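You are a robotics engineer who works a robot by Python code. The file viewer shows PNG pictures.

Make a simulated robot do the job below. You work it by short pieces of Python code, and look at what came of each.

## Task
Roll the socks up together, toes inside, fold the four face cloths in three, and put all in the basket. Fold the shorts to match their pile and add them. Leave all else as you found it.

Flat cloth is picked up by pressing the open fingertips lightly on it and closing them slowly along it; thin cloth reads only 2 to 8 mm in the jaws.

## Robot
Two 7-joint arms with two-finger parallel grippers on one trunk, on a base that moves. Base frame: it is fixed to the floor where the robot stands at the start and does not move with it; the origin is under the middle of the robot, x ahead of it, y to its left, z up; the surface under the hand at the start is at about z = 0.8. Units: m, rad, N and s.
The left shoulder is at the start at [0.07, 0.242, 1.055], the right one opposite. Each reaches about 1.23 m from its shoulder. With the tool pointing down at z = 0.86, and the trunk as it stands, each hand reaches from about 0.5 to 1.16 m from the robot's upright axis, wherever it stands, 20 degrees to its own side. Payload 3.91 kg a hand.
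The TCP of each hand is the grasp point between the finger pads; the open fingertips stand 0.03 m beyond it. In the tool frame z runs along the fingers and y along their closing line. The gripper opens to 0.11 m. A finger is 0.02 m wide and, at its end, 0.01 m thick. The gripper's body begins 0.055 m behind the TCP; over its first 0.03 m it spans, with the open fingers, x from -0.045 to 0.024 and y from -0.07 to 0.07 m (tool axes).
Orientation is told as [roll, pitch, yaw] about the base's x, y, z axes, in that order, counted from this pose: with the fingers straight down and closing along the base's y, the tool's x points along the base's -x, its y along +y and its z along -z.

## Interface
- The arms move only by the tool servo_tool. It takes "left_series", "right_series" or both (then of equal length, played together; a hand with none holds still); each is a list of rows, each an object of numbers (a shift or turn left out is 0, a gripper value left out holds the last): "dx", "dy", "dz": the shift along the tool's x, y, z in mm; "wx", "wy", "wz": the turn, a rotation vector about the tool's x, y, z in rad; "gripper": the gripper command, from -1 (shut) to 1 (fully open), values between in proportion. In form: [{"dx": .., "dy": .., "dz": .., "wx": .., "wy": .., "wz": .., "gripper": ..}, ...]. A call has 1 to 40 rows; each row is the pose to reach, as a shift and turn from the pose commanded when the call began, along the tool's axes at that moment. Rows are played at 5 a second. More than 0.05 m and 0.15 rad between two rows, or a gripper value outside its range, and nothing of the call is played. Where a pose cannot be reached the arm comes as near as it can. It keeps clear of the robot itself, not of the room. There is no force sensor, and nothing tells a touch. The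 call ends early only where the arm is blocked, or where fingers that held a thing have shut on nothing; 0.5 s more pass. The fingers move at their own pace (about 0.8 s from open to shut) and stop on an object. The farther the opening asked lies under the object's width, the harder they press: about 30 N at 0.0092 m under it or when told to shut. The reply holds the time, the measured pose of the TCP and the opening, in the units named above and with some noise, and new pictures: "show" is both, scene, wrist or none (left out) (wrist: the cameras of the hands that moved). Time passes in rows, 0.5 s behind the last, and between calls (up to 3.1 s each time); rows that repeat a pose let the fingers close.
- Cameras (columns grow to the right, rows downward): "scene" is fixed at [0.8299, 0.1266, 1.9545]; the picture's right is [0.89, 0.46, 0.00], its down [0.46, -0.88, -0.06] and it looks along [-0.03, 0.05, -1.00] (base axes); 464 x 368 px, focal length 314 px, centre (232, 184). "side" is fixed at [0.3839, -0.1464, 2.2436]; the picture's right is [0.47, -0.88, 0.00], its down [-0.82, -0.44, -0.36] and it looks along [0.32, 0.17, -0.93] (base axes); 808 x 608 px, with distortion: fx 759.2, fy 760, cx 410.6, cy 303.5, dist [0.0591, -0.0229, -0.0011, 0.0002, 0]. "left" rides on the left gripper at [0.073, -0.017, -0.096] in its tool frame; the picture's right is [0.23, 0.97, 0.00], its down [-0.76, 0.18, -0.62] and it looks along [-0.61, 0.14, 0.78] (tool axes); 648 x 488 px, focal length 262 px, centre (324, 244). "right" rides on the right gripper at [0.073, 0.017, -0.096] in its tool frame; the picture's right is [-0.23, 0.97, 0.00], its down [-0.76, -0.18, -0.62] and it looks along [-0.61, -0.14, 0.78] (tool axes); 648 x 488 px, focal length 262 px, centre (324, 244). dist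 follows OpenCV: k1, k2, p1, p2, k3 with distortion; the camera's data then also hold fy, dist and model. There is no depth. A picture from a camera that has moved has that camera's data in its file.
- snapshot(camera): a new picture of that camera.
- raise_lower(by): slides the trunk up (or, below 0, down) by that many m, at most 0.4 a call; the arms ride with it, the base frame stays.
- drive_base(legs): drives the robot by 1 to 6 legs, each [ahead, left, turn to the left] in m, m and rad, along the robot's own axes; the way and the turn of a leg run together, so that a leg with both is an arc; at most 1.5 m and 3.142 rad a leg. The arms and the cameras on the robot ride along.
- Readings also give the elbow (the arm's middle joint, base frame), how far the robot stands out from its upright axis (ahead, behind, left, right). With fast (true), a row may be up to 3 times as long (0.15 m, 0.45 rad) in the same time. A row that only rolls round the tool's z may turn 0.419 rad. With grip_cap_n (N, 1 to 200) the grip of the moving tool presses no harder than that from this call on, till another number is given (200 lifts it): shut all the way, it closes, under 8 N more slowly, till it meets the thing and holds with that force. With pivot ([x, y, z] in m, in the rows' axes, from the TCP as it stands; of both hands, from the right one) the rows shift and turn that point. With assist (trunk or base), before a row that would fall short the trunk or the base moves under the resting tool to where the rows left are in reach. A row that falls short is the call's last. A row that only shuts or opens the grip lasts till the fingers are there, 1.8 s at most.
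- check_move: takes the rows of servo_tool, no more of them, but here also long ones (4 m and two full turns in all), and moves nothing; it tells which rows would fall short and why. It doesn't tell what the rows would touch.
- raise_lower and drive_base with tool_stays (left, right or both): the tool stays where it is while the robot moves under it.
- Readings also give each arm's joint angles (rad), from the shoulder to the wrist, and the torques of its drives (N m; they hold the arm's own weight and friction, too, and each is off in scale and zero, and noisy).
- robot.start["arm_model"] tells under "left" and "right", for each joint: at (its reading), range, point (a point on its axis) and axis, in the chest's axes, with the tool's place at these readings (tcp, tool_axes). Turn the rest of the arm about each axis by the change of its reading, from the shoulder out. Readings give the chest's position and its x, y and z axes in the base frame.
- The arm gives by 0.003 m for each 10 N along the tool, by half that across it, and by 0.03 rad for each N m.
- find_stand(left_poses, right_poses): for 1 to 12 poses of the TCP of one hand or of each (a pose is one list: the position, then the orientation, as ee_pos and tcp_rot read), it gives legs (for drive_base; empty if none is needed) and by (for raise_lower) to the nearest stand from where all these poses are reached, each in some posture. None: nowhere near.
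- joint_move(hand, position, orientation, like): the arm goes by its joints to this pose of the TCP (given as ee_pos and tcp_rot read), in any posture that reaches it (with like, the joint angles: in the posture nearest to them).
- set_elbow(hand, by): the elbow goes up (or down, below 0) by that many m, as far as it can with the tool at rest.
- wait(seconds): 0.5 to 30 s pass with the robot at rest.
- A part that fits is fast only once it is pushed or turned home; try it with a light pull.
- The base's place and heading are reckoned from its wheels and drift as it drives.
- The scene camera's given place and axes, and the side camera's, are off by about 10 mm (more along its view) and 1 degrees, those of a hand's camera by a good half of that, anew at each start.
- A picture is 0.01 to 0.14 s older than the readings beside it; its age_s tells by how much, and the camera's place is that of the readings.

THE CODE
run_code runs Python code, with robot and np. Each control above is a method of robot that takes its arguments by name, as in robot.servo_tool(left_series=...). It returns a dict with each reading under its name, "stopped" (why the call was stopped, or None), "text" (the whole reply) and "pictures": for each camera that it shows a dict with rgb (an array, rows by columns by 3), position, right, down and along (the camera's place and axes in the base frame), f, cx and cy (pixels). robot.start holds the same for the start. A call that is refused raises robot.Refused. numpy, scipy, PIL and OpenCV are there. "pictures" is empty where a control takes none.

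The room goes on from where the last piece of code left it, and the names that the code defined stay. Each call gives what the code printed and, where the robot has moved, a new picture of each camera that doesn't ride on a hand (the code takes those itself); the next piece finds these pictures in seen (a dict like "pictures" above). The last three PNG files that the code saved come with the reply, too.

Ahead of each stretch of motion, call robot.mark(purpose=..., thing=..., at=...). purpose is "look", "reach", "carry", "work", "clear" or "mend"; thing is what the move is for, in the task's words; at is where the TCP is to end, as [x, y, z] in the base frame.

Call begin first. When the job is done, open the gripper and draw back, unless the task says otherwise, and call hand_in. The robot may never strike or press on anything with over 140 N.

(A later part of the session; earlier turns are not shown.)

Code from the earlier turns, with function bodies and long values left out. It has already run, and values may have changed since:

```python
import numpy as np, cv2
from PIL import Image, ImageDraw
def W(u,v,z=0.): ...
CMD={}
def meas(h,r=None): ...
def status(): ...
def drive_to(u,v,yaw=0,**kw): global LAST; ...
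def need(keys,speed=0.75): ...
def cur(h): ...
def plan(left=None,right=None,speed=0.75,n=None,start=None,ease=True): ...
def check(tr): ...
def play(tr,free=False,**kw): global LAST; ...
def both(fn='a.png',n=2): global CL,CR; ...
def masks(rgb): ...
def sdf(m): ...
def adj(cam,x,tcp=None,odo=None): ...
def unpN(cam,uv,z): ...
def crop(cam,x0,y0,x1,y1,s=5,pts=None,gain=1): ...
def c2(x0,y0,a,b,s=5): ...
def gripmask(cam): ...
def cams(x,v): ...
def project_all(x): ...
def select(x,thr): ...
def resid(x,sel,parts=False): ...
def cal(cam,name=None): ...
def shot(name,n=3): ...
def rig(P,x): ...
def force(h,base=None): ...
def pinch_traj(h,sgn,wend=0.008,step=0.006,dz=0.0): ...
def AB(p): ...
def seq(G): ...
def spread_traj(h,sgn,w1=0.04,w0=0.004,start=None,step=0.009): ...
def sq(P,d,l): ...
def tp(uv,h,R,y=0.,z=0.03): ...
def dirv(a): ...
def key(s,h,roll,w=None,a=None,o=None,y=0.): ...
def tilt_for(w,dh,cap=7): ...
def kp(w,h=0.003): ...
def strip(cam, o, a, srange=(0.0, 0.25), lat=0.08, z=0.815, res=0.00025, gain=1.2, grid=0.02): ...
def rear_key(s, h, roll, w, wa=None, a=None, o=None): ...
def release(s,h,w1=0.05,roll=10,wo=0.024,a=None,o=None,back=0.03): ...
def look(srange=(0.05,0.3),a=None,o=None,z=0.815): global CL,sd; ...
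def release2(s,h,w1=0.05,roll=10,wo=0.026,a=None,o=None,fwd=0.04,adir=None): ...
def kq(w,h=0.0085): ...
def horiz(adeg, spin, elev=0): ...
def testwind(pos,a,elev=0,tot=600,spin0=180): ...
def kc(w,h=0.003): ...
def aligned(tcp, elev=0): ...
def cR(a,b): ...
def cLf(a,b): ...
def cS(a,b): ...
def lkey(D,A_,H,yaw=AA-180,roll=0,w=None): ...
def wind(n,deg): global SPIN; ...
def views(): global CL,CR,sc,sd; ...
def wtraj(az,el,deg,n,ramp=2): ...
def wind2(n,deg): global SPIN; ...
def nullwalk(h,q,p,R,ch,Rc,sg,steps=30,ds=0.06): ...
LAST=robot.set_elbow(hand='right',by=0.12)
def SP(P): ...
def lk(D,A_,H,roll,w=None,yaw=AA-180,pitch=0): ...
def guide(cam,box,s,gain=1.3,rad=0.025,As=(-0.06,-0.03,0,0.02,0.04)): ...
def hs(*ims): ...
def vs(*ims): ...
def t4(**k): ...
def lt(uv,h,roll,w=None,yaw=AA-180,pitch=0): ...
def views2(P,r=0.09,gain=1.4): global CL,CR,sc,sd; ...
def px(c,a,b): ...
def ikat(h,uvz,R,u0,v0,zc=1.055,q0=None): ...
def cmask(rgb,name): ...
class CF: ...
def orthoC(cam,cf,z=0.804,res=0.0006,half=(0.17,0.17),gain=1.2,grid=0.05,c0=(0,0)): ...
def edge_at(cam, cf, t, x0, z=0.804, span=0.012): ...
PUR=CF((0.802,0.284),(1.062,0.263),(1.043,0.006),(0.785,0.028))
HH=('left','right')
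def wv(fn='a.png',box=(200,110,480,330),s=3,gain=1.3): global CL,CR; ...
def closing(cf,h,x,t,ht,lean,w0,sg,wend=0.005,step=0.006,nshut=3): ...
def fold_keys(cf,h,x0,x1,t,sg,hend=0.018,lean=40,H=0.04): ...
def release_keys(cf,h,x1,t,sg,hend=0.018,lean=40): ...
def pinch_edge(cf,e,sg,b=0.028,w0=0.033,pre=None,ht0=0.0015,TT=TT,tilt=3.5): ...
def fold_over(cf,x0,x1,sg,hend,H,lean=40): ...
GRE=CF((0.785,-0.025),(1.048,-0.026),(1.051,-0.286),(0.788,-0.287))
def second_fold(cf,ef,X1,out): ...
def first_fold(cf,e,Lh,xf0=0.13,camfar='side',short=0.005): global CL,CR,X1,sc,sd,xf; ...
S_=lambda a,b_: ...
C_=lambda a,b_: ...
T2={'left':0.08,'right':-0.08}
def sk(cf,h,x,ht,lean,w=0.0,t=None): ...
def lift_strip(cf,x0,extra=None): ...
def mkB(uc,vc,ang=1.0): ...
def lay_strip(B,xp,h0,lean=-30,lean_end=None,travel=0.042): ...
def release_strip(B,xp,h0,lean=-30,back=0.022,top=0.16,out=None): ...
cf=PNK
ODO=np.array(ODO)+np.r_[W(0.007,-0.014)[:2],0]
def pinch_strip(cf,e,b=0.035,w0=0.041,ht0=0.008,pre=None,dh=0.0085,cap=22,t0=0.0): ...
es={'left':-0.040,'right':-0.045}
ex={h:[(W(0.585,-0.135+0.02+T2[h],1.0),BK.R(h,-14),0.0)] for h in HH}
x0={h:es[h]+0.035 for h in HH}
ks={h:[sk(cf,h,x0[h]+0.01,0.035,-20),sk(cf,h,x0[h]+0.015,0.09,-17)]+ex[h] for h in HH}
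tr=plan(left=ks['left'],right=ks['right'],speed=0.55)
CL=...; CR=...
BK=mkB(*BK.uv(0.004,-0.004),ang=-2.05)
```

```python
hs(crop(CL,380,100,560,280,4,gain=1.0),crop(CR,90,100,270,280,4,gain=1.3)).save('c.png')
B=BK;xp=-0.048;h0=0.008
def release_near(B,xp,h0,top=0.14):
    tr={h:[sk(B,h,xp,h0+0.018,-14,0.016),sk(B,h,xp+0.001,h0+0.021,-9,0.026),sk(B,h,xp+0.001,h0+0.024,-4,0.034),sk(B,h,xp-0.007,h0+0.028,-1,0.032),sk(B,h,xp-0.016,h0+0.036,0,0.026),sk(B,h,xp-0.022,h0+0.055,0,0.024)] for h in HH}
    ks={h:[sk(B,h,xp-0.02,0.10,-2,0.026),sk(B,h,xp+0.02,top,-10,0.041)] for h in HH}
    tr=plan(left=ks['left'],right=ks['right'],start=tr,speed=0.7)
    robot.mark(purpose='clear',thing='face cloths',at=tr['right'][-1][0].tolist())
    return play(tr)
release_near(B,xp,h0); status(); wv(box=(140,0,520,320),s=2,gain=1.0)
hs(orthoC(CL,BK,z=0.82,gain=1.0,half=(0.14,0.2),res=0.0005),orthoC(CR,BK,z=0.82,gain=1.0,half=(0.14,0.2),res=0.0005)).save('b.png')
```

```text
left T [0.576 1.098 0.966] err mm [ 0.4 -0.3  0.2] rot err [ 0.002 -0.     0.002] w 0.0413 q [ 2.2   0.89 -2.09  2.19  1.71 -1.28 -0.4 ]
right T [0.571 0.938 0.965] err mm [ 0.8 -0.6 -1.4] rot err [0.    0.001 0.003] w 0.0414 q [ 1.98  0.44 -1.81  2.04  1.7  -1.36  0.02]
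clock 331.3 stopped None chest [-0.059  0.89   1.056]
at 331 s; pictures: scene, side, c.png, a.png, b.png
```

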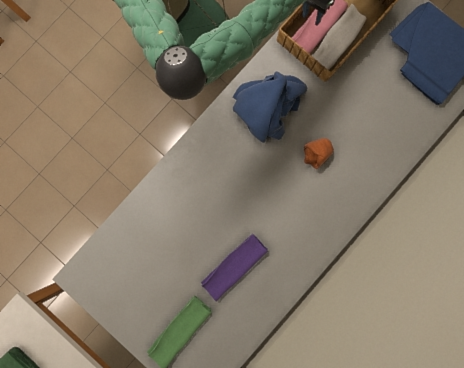

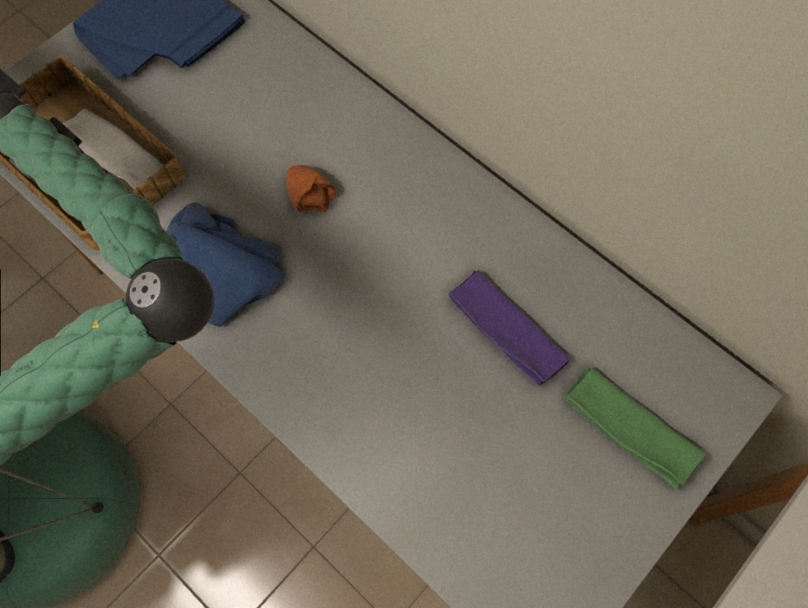

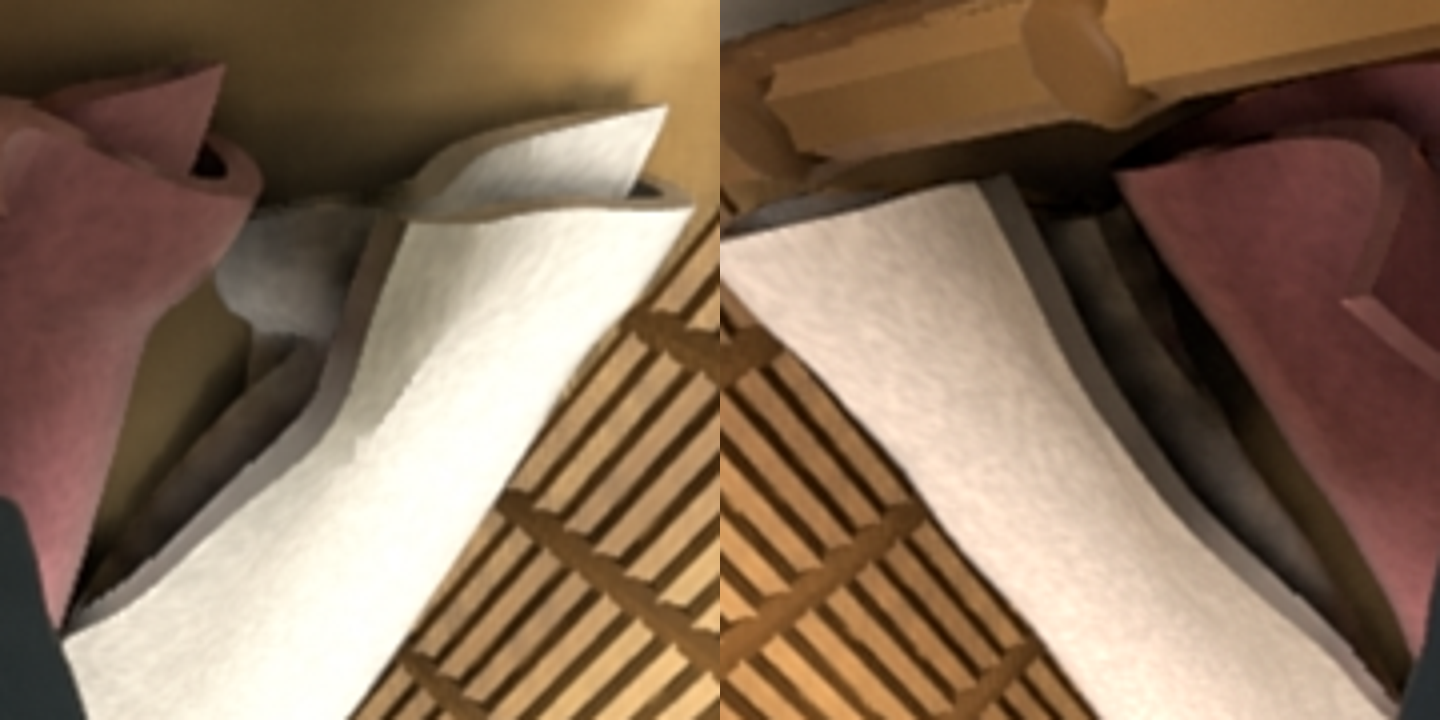

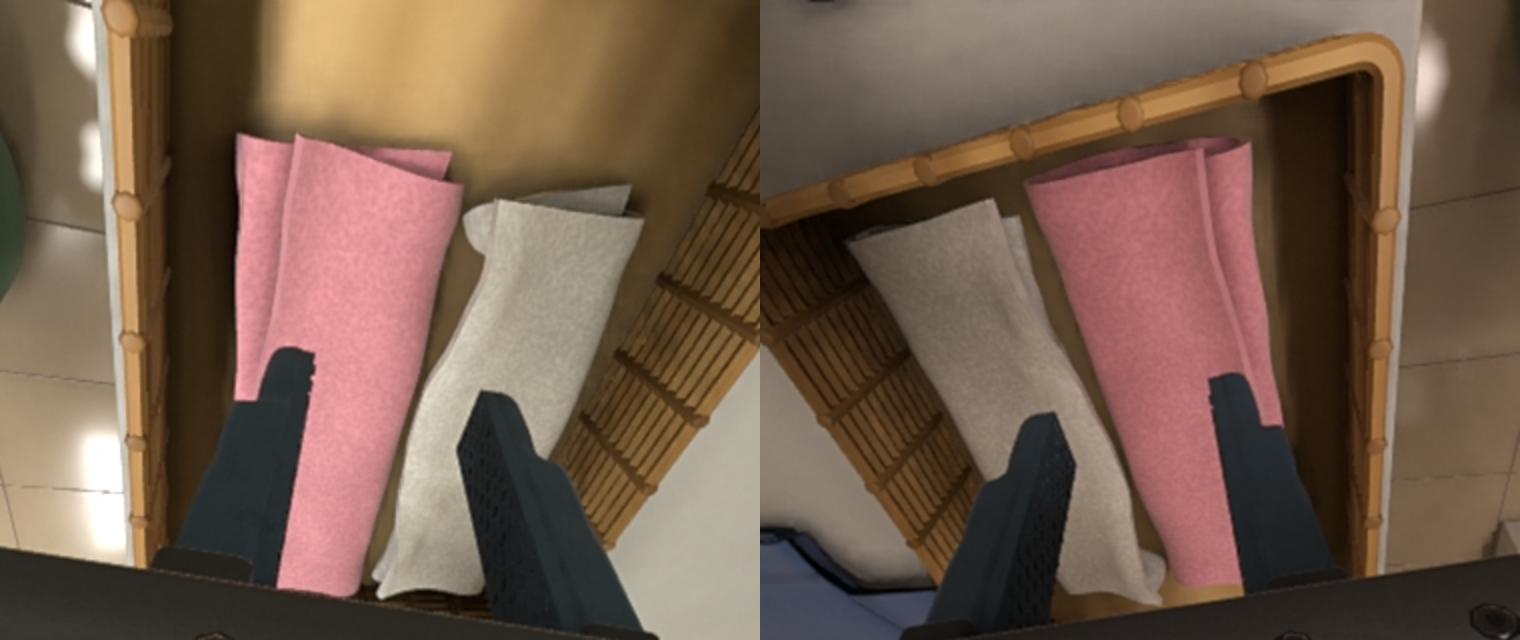

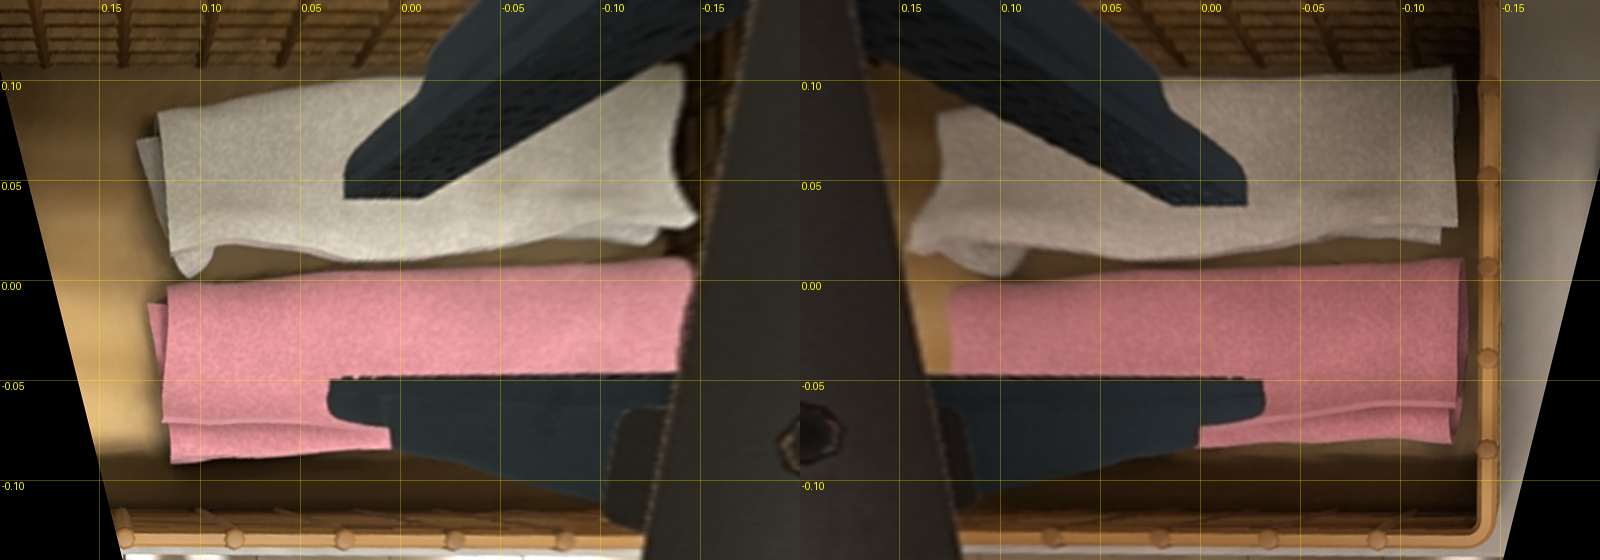

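```python
robot.mark(purpose='reach',thing='face cloths',at=W(0.8,0.065,0.965).tolist())
drive_to(0.14,0.0); status(); print(LAST['robot x, y, heading'],LAST['right_elbow'])
CL=shot('left',3);CR=shot('right',3);sd=shot('side',6); sc=shot('scene',6)
cf=PUR
hs(*[orthoC(c,cf,z=0.81,gain=1.2,half=(0.12,0.17)) for c in (CL,CR,sc)]).save('a.png')
crop(sd,0,40,200,260,5,gain=1.4).save('b.png')
```

```text
left T [0.774 0.209 0.967] err mm [0. 0. 0.] rot err [0. 0. 0.] w 0.0413 q [ 2.2   0.89 -2.09  2.19  1.71 -1.28 -0.4 ]
right T [0.766 0.048 0.965] err mm [0. 0. 0.] rot err [0. 0. 0.] w 0.0414 q [ 1.98  0.44 -1.81  2.04  1.7  -1.36  0.02]
clock 335.9 stopped None chest [0.137 0.006 1.056]
[0.1229, -0.0276, -0.251] [0.536, -0.584, 1.251]
at 336 s; pictures: scene, side, a.png, b.png
```

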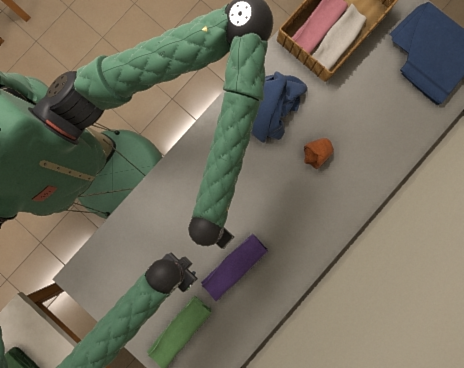

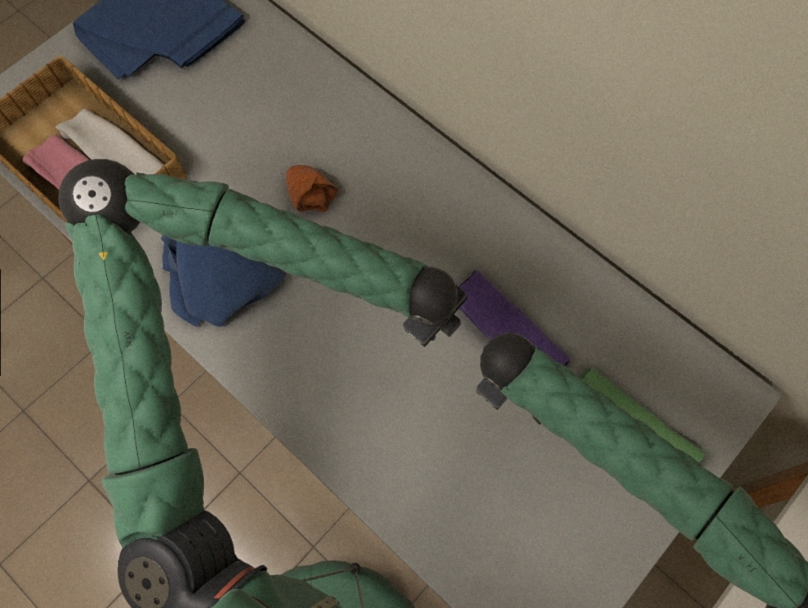

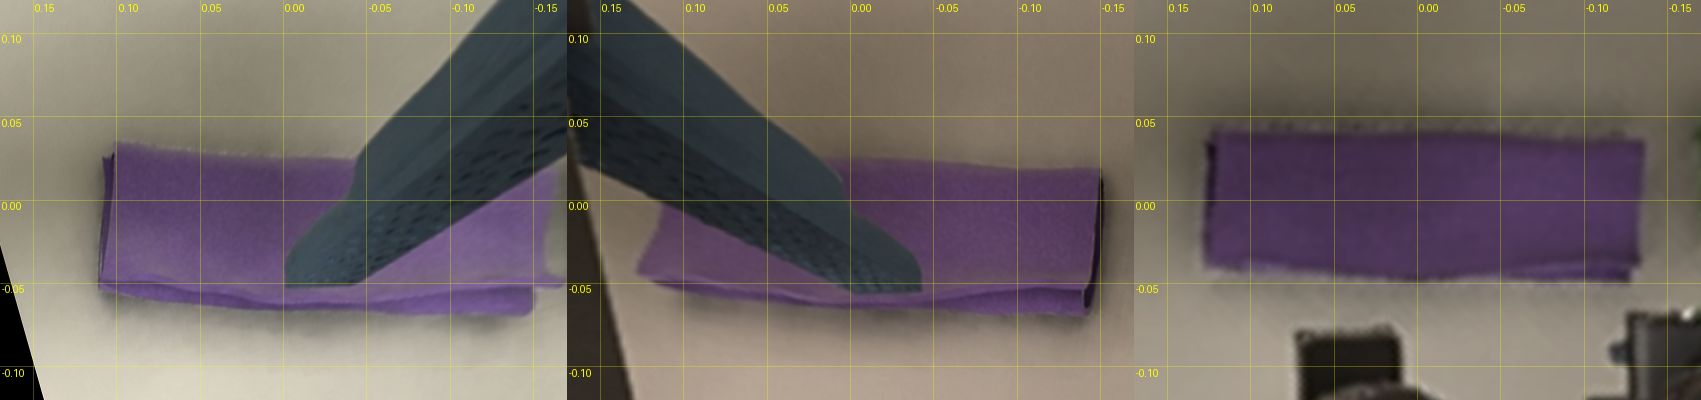

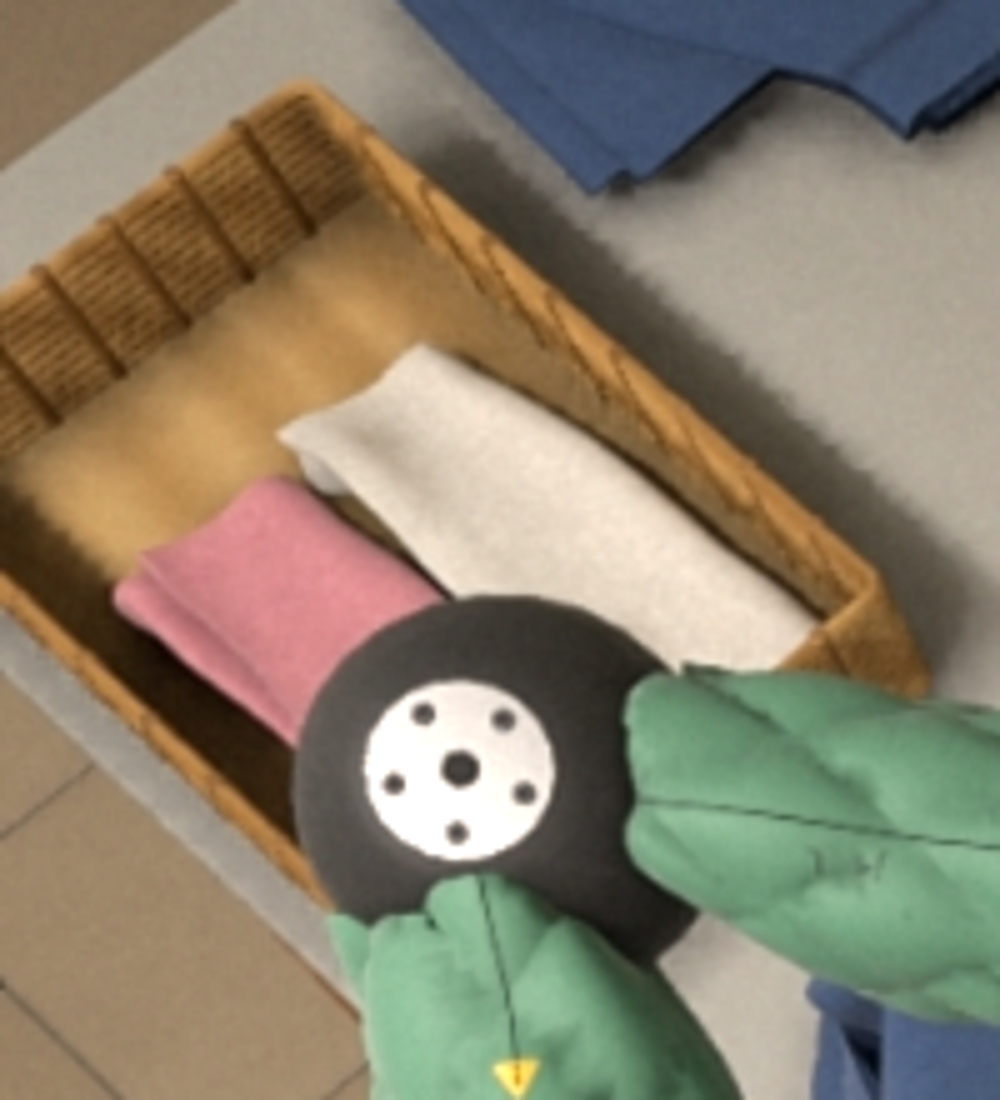

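```python
cf=mkB(*PUR.uv(-0.02,-0.02),ang=PUR.ang-2.5)
es={'left':-0.043,'right':-0.0425}
pre={h:[cf.key(h,es[h]+0.02,T2[h],0.075,-10,0.041,1)] for h in HH}
pinch_strip(cf,es,pre=pre); wv(box=(180,70,480,320),gain=1.3)
```

```text
pinch [0.0084, 0.0074] [np.float64(1.2), np.float64(2.6)] [1.193, 1.186]
at 339 s; pictures: scene, side, a.png
```

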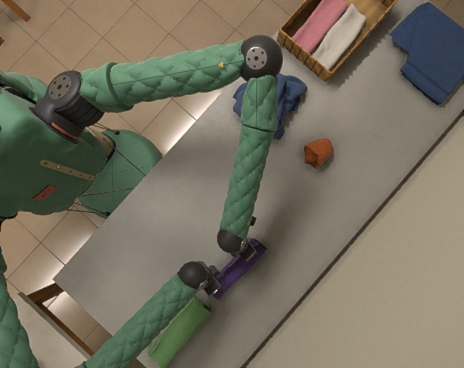

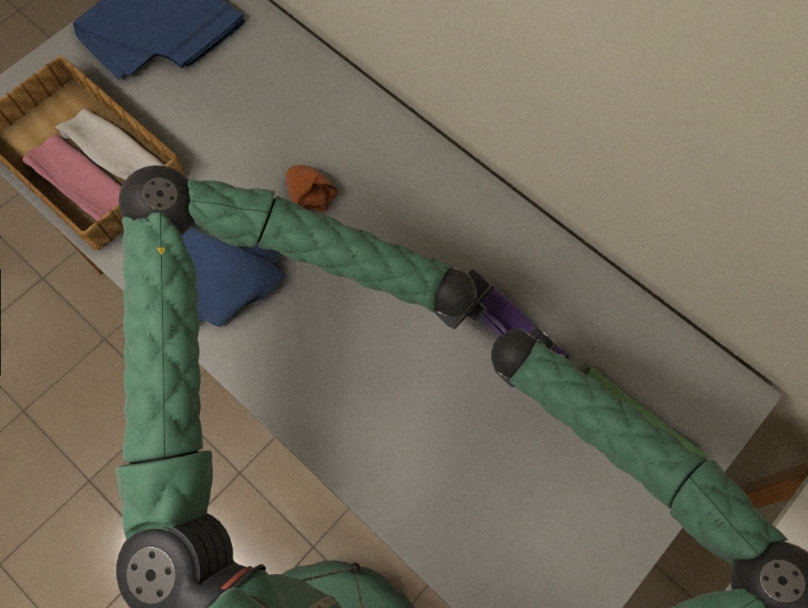

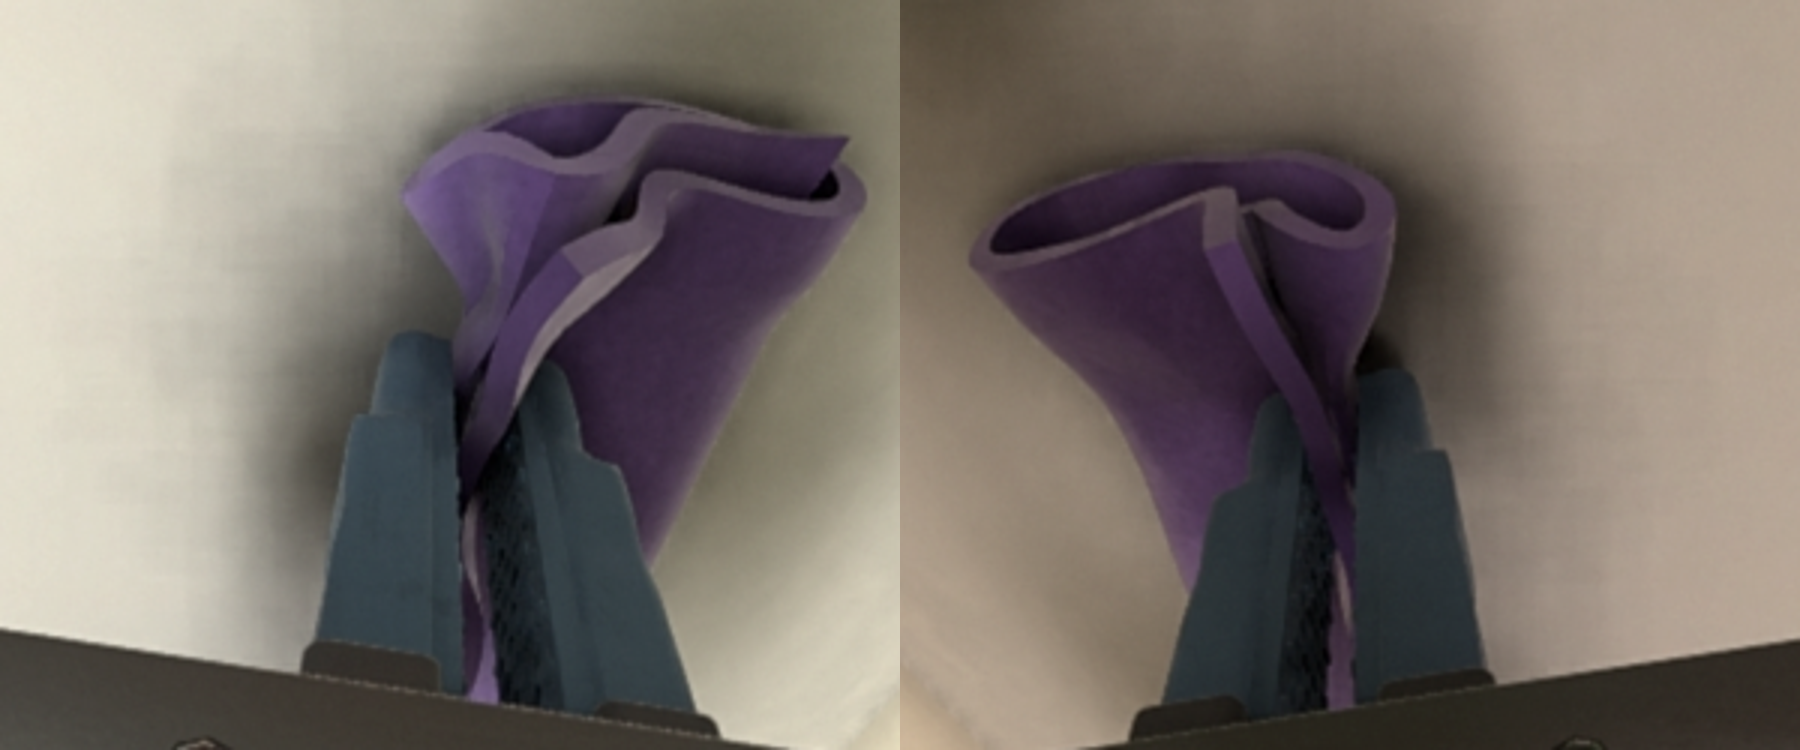

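```python
def carry(cf,es,uv,base):
    global CL,CR,sd,sc
    ex={h:[(W(uv[0],uv[1]+T2[h],1.005),BK.R(h,-14),0.0)] for h in HH}
    ks={h:[sk(cf,h,es[h]+0.035+0.01,0.035,-20),sk(cf,h,es[h]+0.035+0.015,0.09,-17)]+ex[h] for h in HH}
    tr=plan(left=ks['left'],right=ks['right'],speed=0.55)
    robot.mark(purpose='carry',thing='face cloths',at=W(0.62,0.94,1.0).tolist())
    if play(tr) and min(LAST[h+'_gripper_width'] for h in HH)>0.005:
        drive_to(*base); status(); print(LAST['robot x, y, heading'],LAST['left_elbow'])
        CL=shot('left',3);CR=shot('right',3);sd=shot('side',6); sc=shot('scene',6)
        hs(Image.fromarray(CL['rgb']),Image.fromarray(CR['rgb'])).save('b.png')
        hs(*[orthoC(c,BK,z=0.879,half=(0.15,0.2),res=0.0005,gain=1.1) for c in (CL,CR)]).save('a.png')
    else: status(); wv()
carry(cf,es,(0.88,0.13),(-0.085,0.885))
```

```text
left T [0.666 1.097 1.004] err mm [0. 0. 0.] rot err [0. 0. 0.] w 0.0075 q [ 2.18  0.81 -2.06  1.96  1.72 -1.26 -0.53]
right T [0.667 0.937 1.004] err mm [0. 0. 0.] rot err [0. 0. 0.] w 0.0069 q [ 1.99  0.41 -1.81  1.81  1.67 -1.38 -0.17]
clock 347.6 stopped None chest [-0.075  0.89   1.055]
[0.127, 0.8843, -0.238] [0.668, 1.38, 1.27]
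at 348 s; pictures: scene, side, b.png, a.png
```

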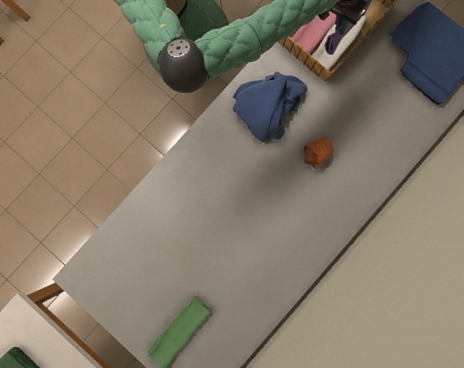

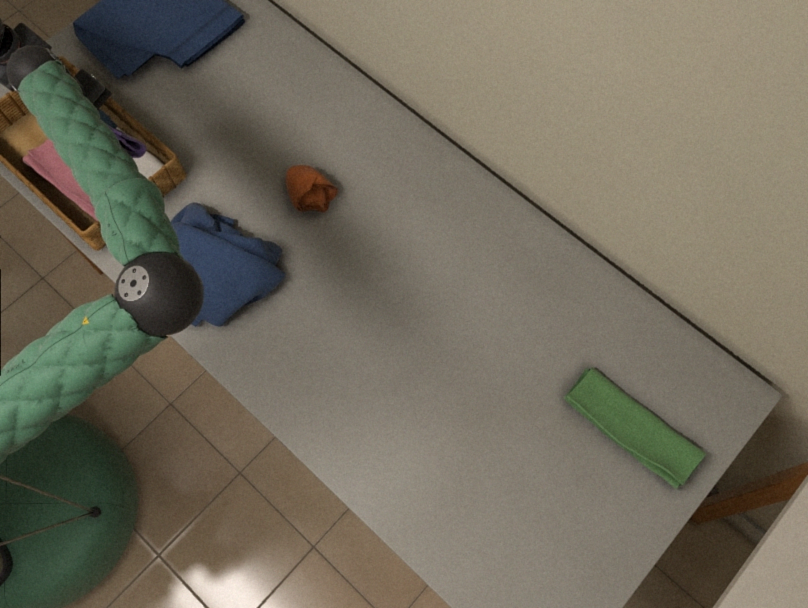

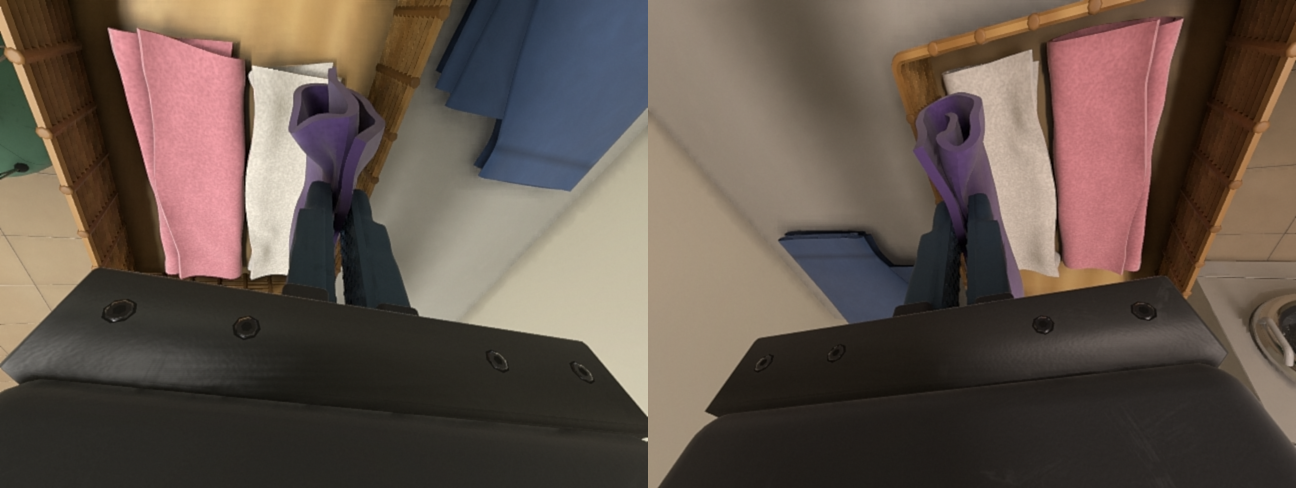

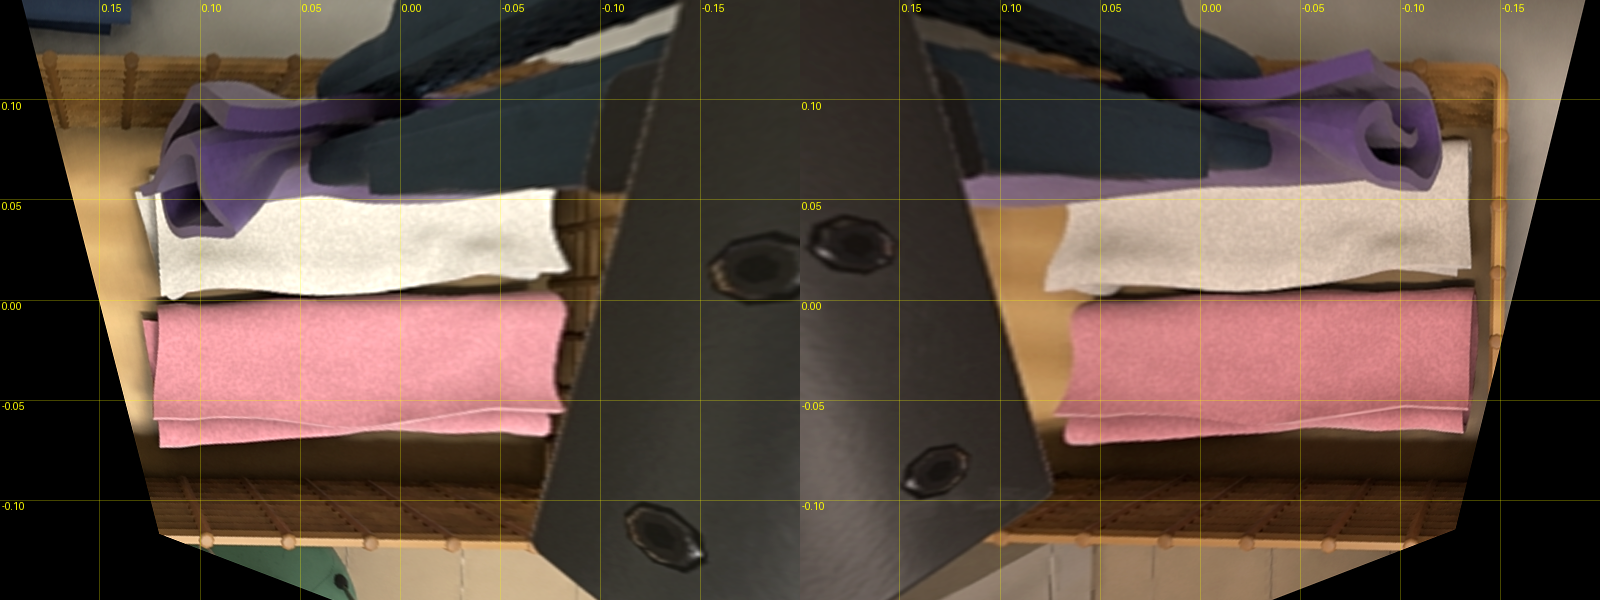

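```python
BK=mkB(*BK.uv(-0.002,-0.005),ang=BK.ang-0.5)
if lay_strip(BK,0.044,0.022,lean=-26,lean_end=-18,travel=0.04):
    status(); wv('c.png',box=(140,40,520,320),s=2,gain=1.2)
    release_near(BK,0.044,0.022,top=0.15); status(); wv(box=(100,0,500,320),s=2,gain=1.1)
    hs(orthoC(CL,BK,z=0.835,gain=1.1,half=(0.14,0.2),res=0.0005),orthoC(CR,BK,z=0.835,gain=1.1,half=(0.14,0.2),res=0.0005)).save('b.png')
```

```text
left T [0.657 1.09  0.865] err mm [-0.9  0.3  0.6] rot err [-0.002 -0.001 -0.001] w 0.0075 q [ 2.04  0.8  -2.16  2.05  1.44 -1.08 -0.37]
right T [0.651 0.93  0.864] err mm [-0.   0.3  0.1] rot err [-0.002 -0.008  0.003] w 0.0069 q [ 1.88  0.41 -1.93  1.92  1.42 -1.24  0.01]
clock 350.9 stopped None chest [-0.075  0.89   1.055]
left T [0.666 1.09  0.976] err mm [-0.2  0.2 -0.1] rot err [ 0.     0.001 -0.001] w 0.0409 q [ 2.14  0.78 -2.07  1.94  1.75 -1.27 -0.55]
right T [0.658 0.93  0.976] err mm [-0.4  0.7  0.1] rot err [-0.004  0.001  0.001] w 0.0409 q [ 1.95  0.42 -1.81  1.82  1.7  -1.39 -0.17]
clock 353.3 stopped None chest [-0.075  0.89   1.056]
at 353 s; pictures: scene, side, c.png, a.png, b.png
```

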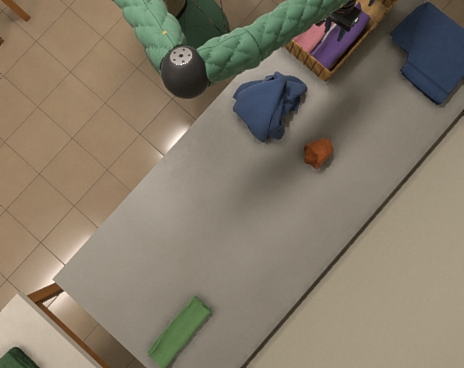

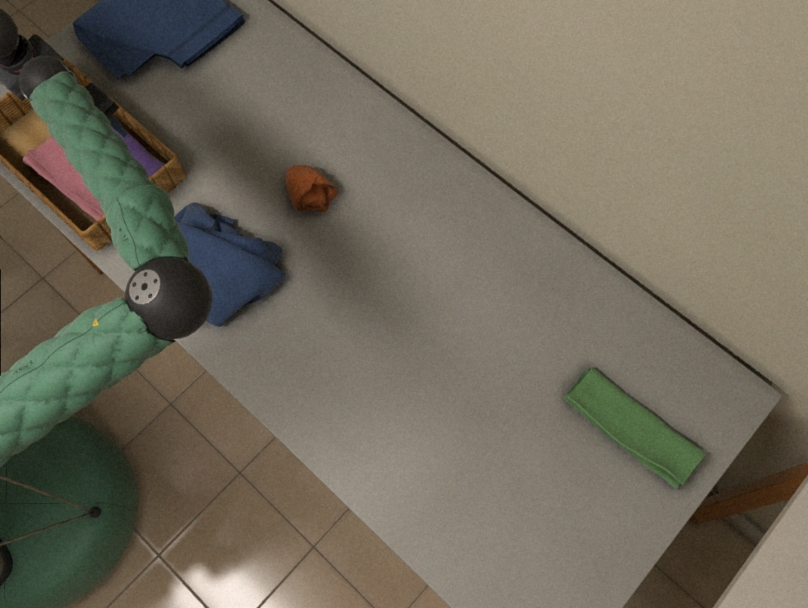

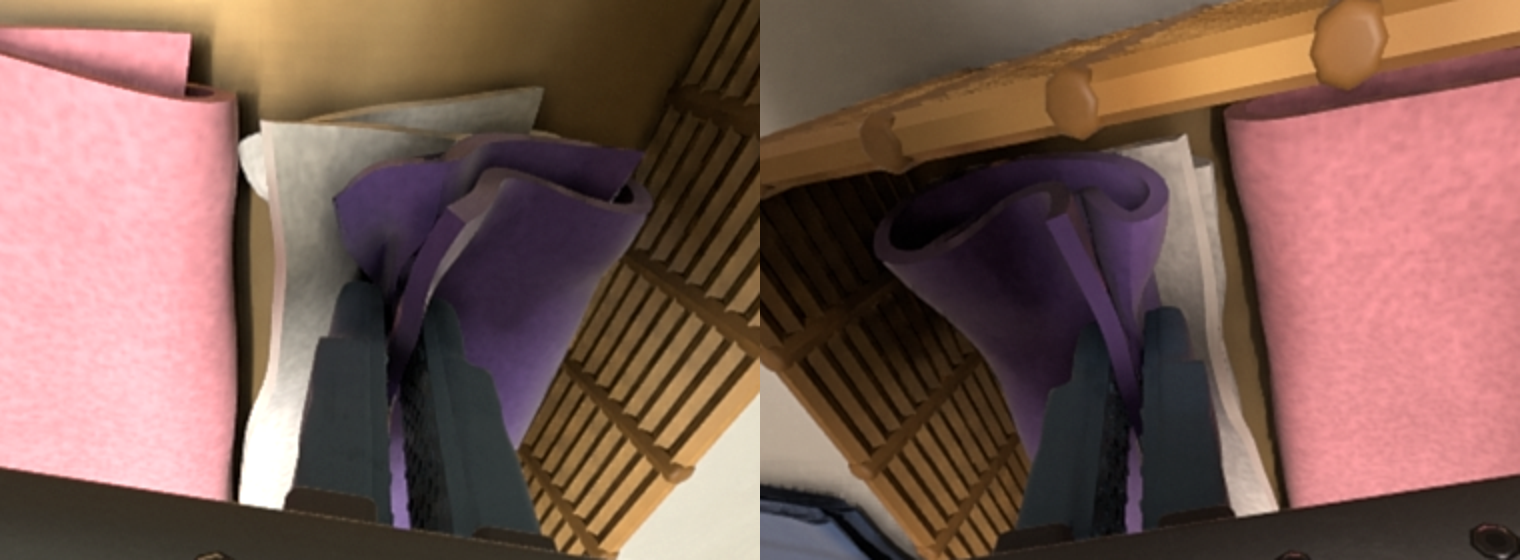

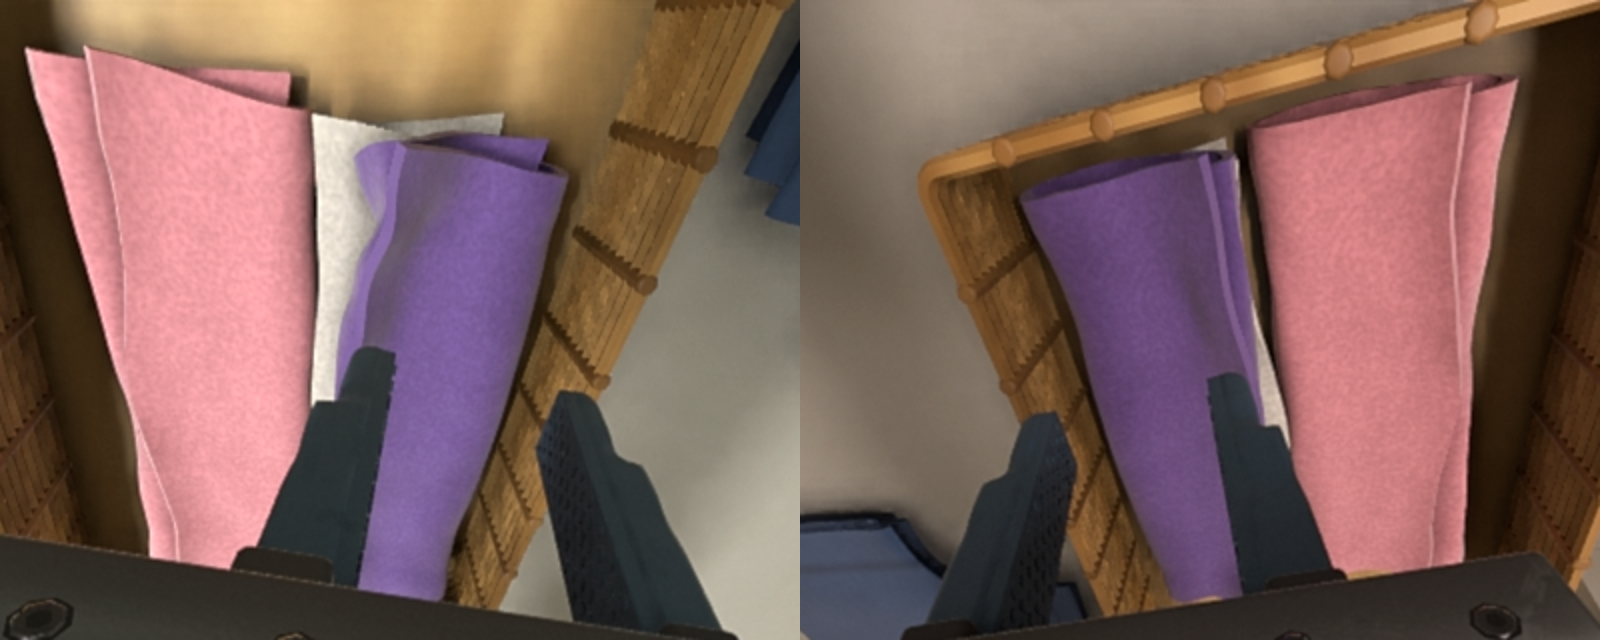

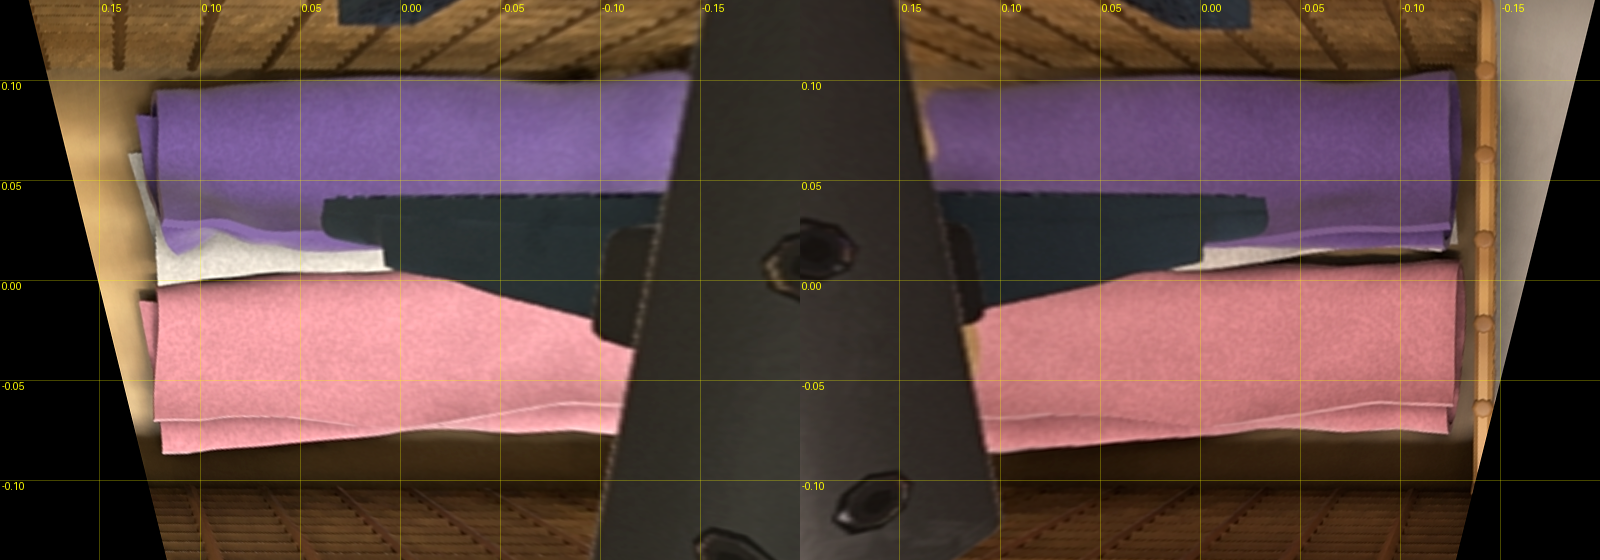

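```python
robot.mark(purpose='reach',thing='face cloths',at=W(0.81,-0.2,0.976).tolist())
drive_to(0.06,-0.25); status(); print(LAST['robot x, y, heading'],LAST['right_elbow'])
CL=shot('left',3);CR=shot('right',3);sd=shot('side',6); sc=shot('scene',6)
cf=GRE
hs(*[orthoC(c,cf,z=0.81,gain=1.2,half=(0.12,0.19)) for c in (CL,CR,sd)]).save('a.png')
crop(sd,0,40,200,260,5,gain=1.4).save('b.png')
```

```text
left T [ 0.819 -0.056  0.976] err mm [0. 0. 0.] rot err [0. 0. 0.] w 0.0409 q [ 2.14  0.79 -2.07  1.94  1.75 -1.27 -0.56]
right T [ 0.809 -0.216  0.976] err mm [0. 0. 0.] rot err [0. 0. 0.] w 0.0409 q [ 1.95  0.42 -1.81  1.82  1.7  -1.39 -0.17]
clock 359.3 stopped None chest [ 0.076 -0.248  1.056]
[0.0013, -0.2605, -0.254] [0.425, -0.811, 1.236]
at 359 s; pictures: scene, side, a.png, b.png
```

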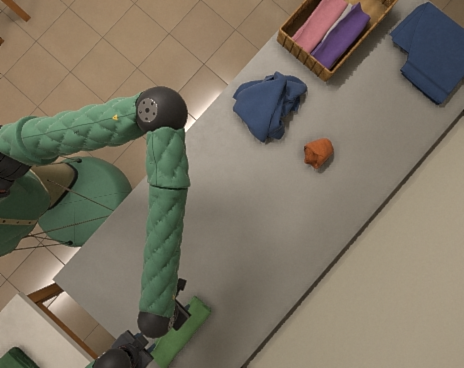

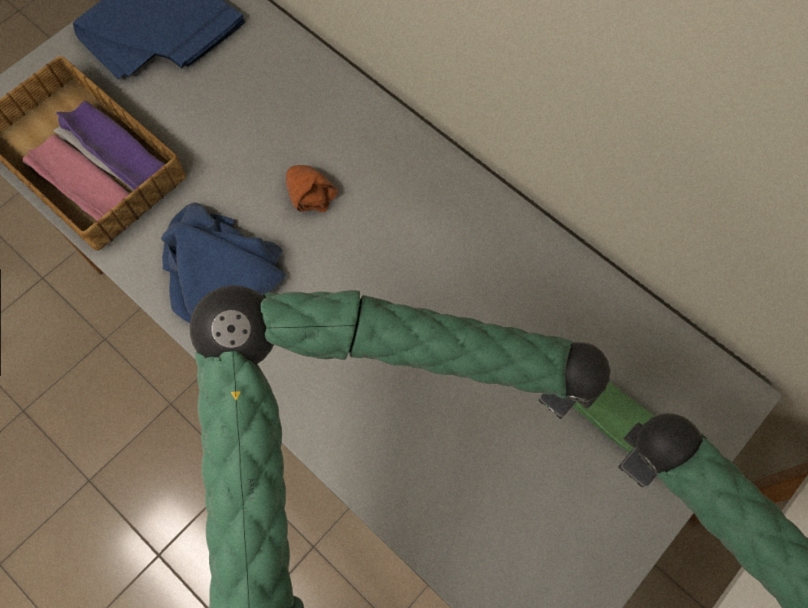

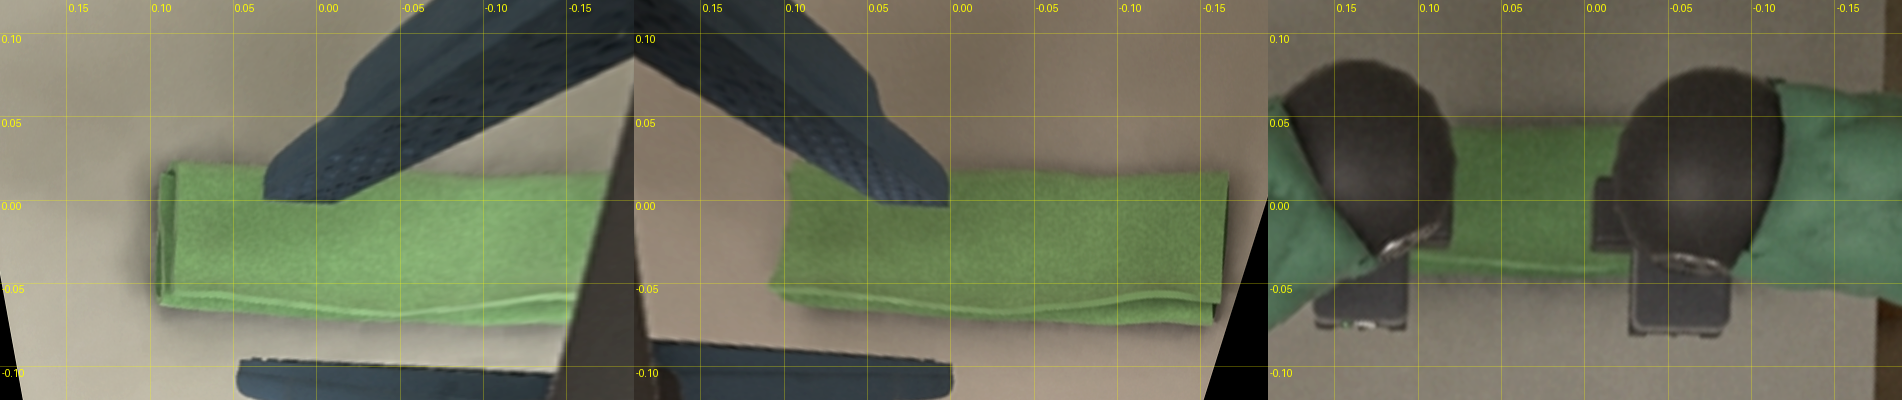

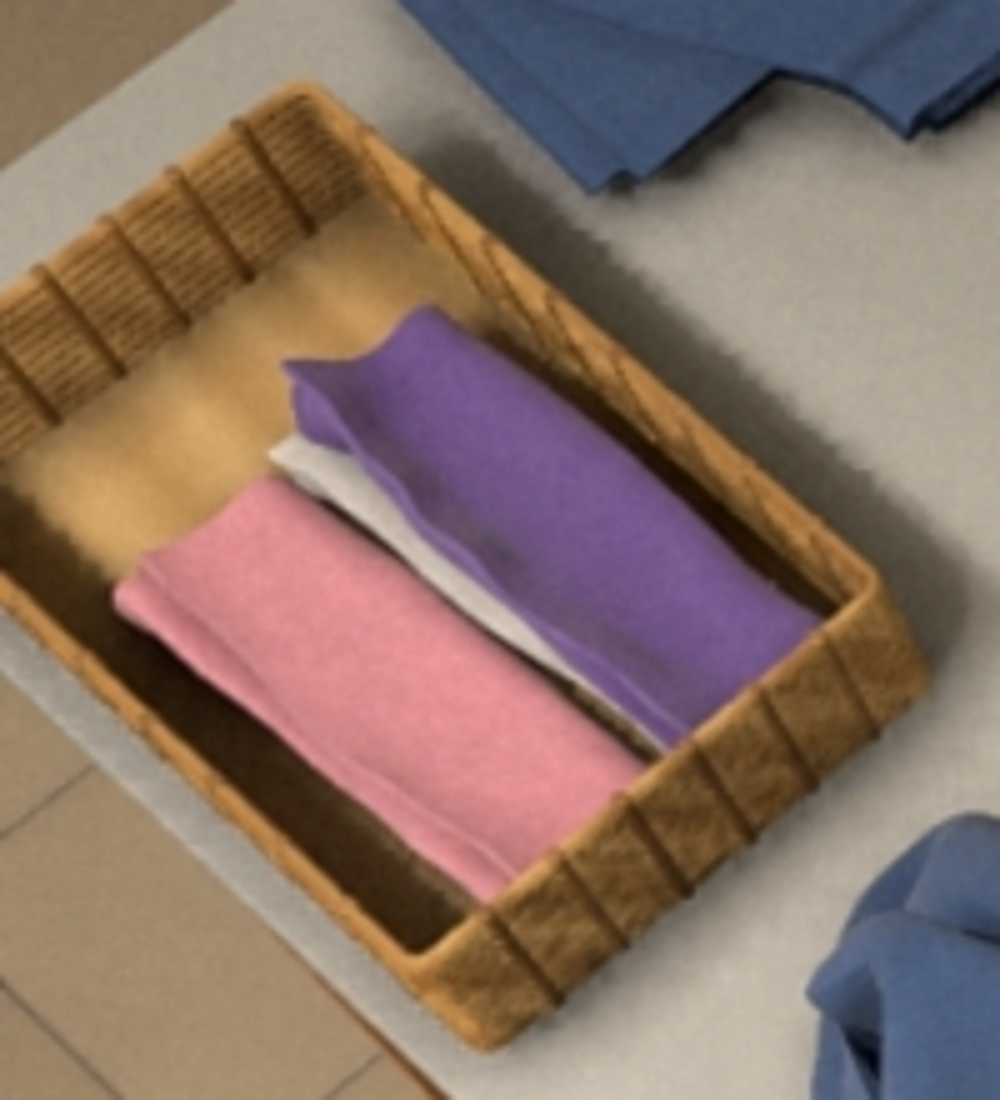

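```python
cf=mkB(*GRE.uv(-0.027,-0.035),ang=GRE.ang-1.8)
es={'left':-0.042,'right':-0.0435}
pre={h:[cf.key(h,es[h]+0.025,T2[h]+0.01,0.075,-10,0.041,1)] for h in HH}
if pinch_strip(cf,es,pre=pre):
    wv('c.png',box=(180,70,480,320),gain=1.2)
    carry(cf,es,(0.78,-0.15),(-0.12,0.895))
else: wv()
```

```text
pinch [0.008, 0.0084] [np.float64(1.4), np.float64(2.4)] [1.213, 1.167]
left T [0.606 1.056 1.005] err mm [0. 0. 0.] rot err [0. 0. 0.] w 0.0074 q [ 2.21  0.81 -2.06  2.05  1.72 -1.26 -0.45]
right T [0.605 0.896 1.005] err mm [0. 0. 0.] rot err [0. 0. 0.] w 0.008 q [ 2.    0.47 -1.8   1.92  1.67 -1.38 -0.12]
clock 372.1 stopped None chest [-0.1    0.881  1.056]
[0.1007, 0.8829, -0.257] [0.645, 1.37, 1.279]
at 372 s; pictures: scene, side, c.png, b.png, a.png
```

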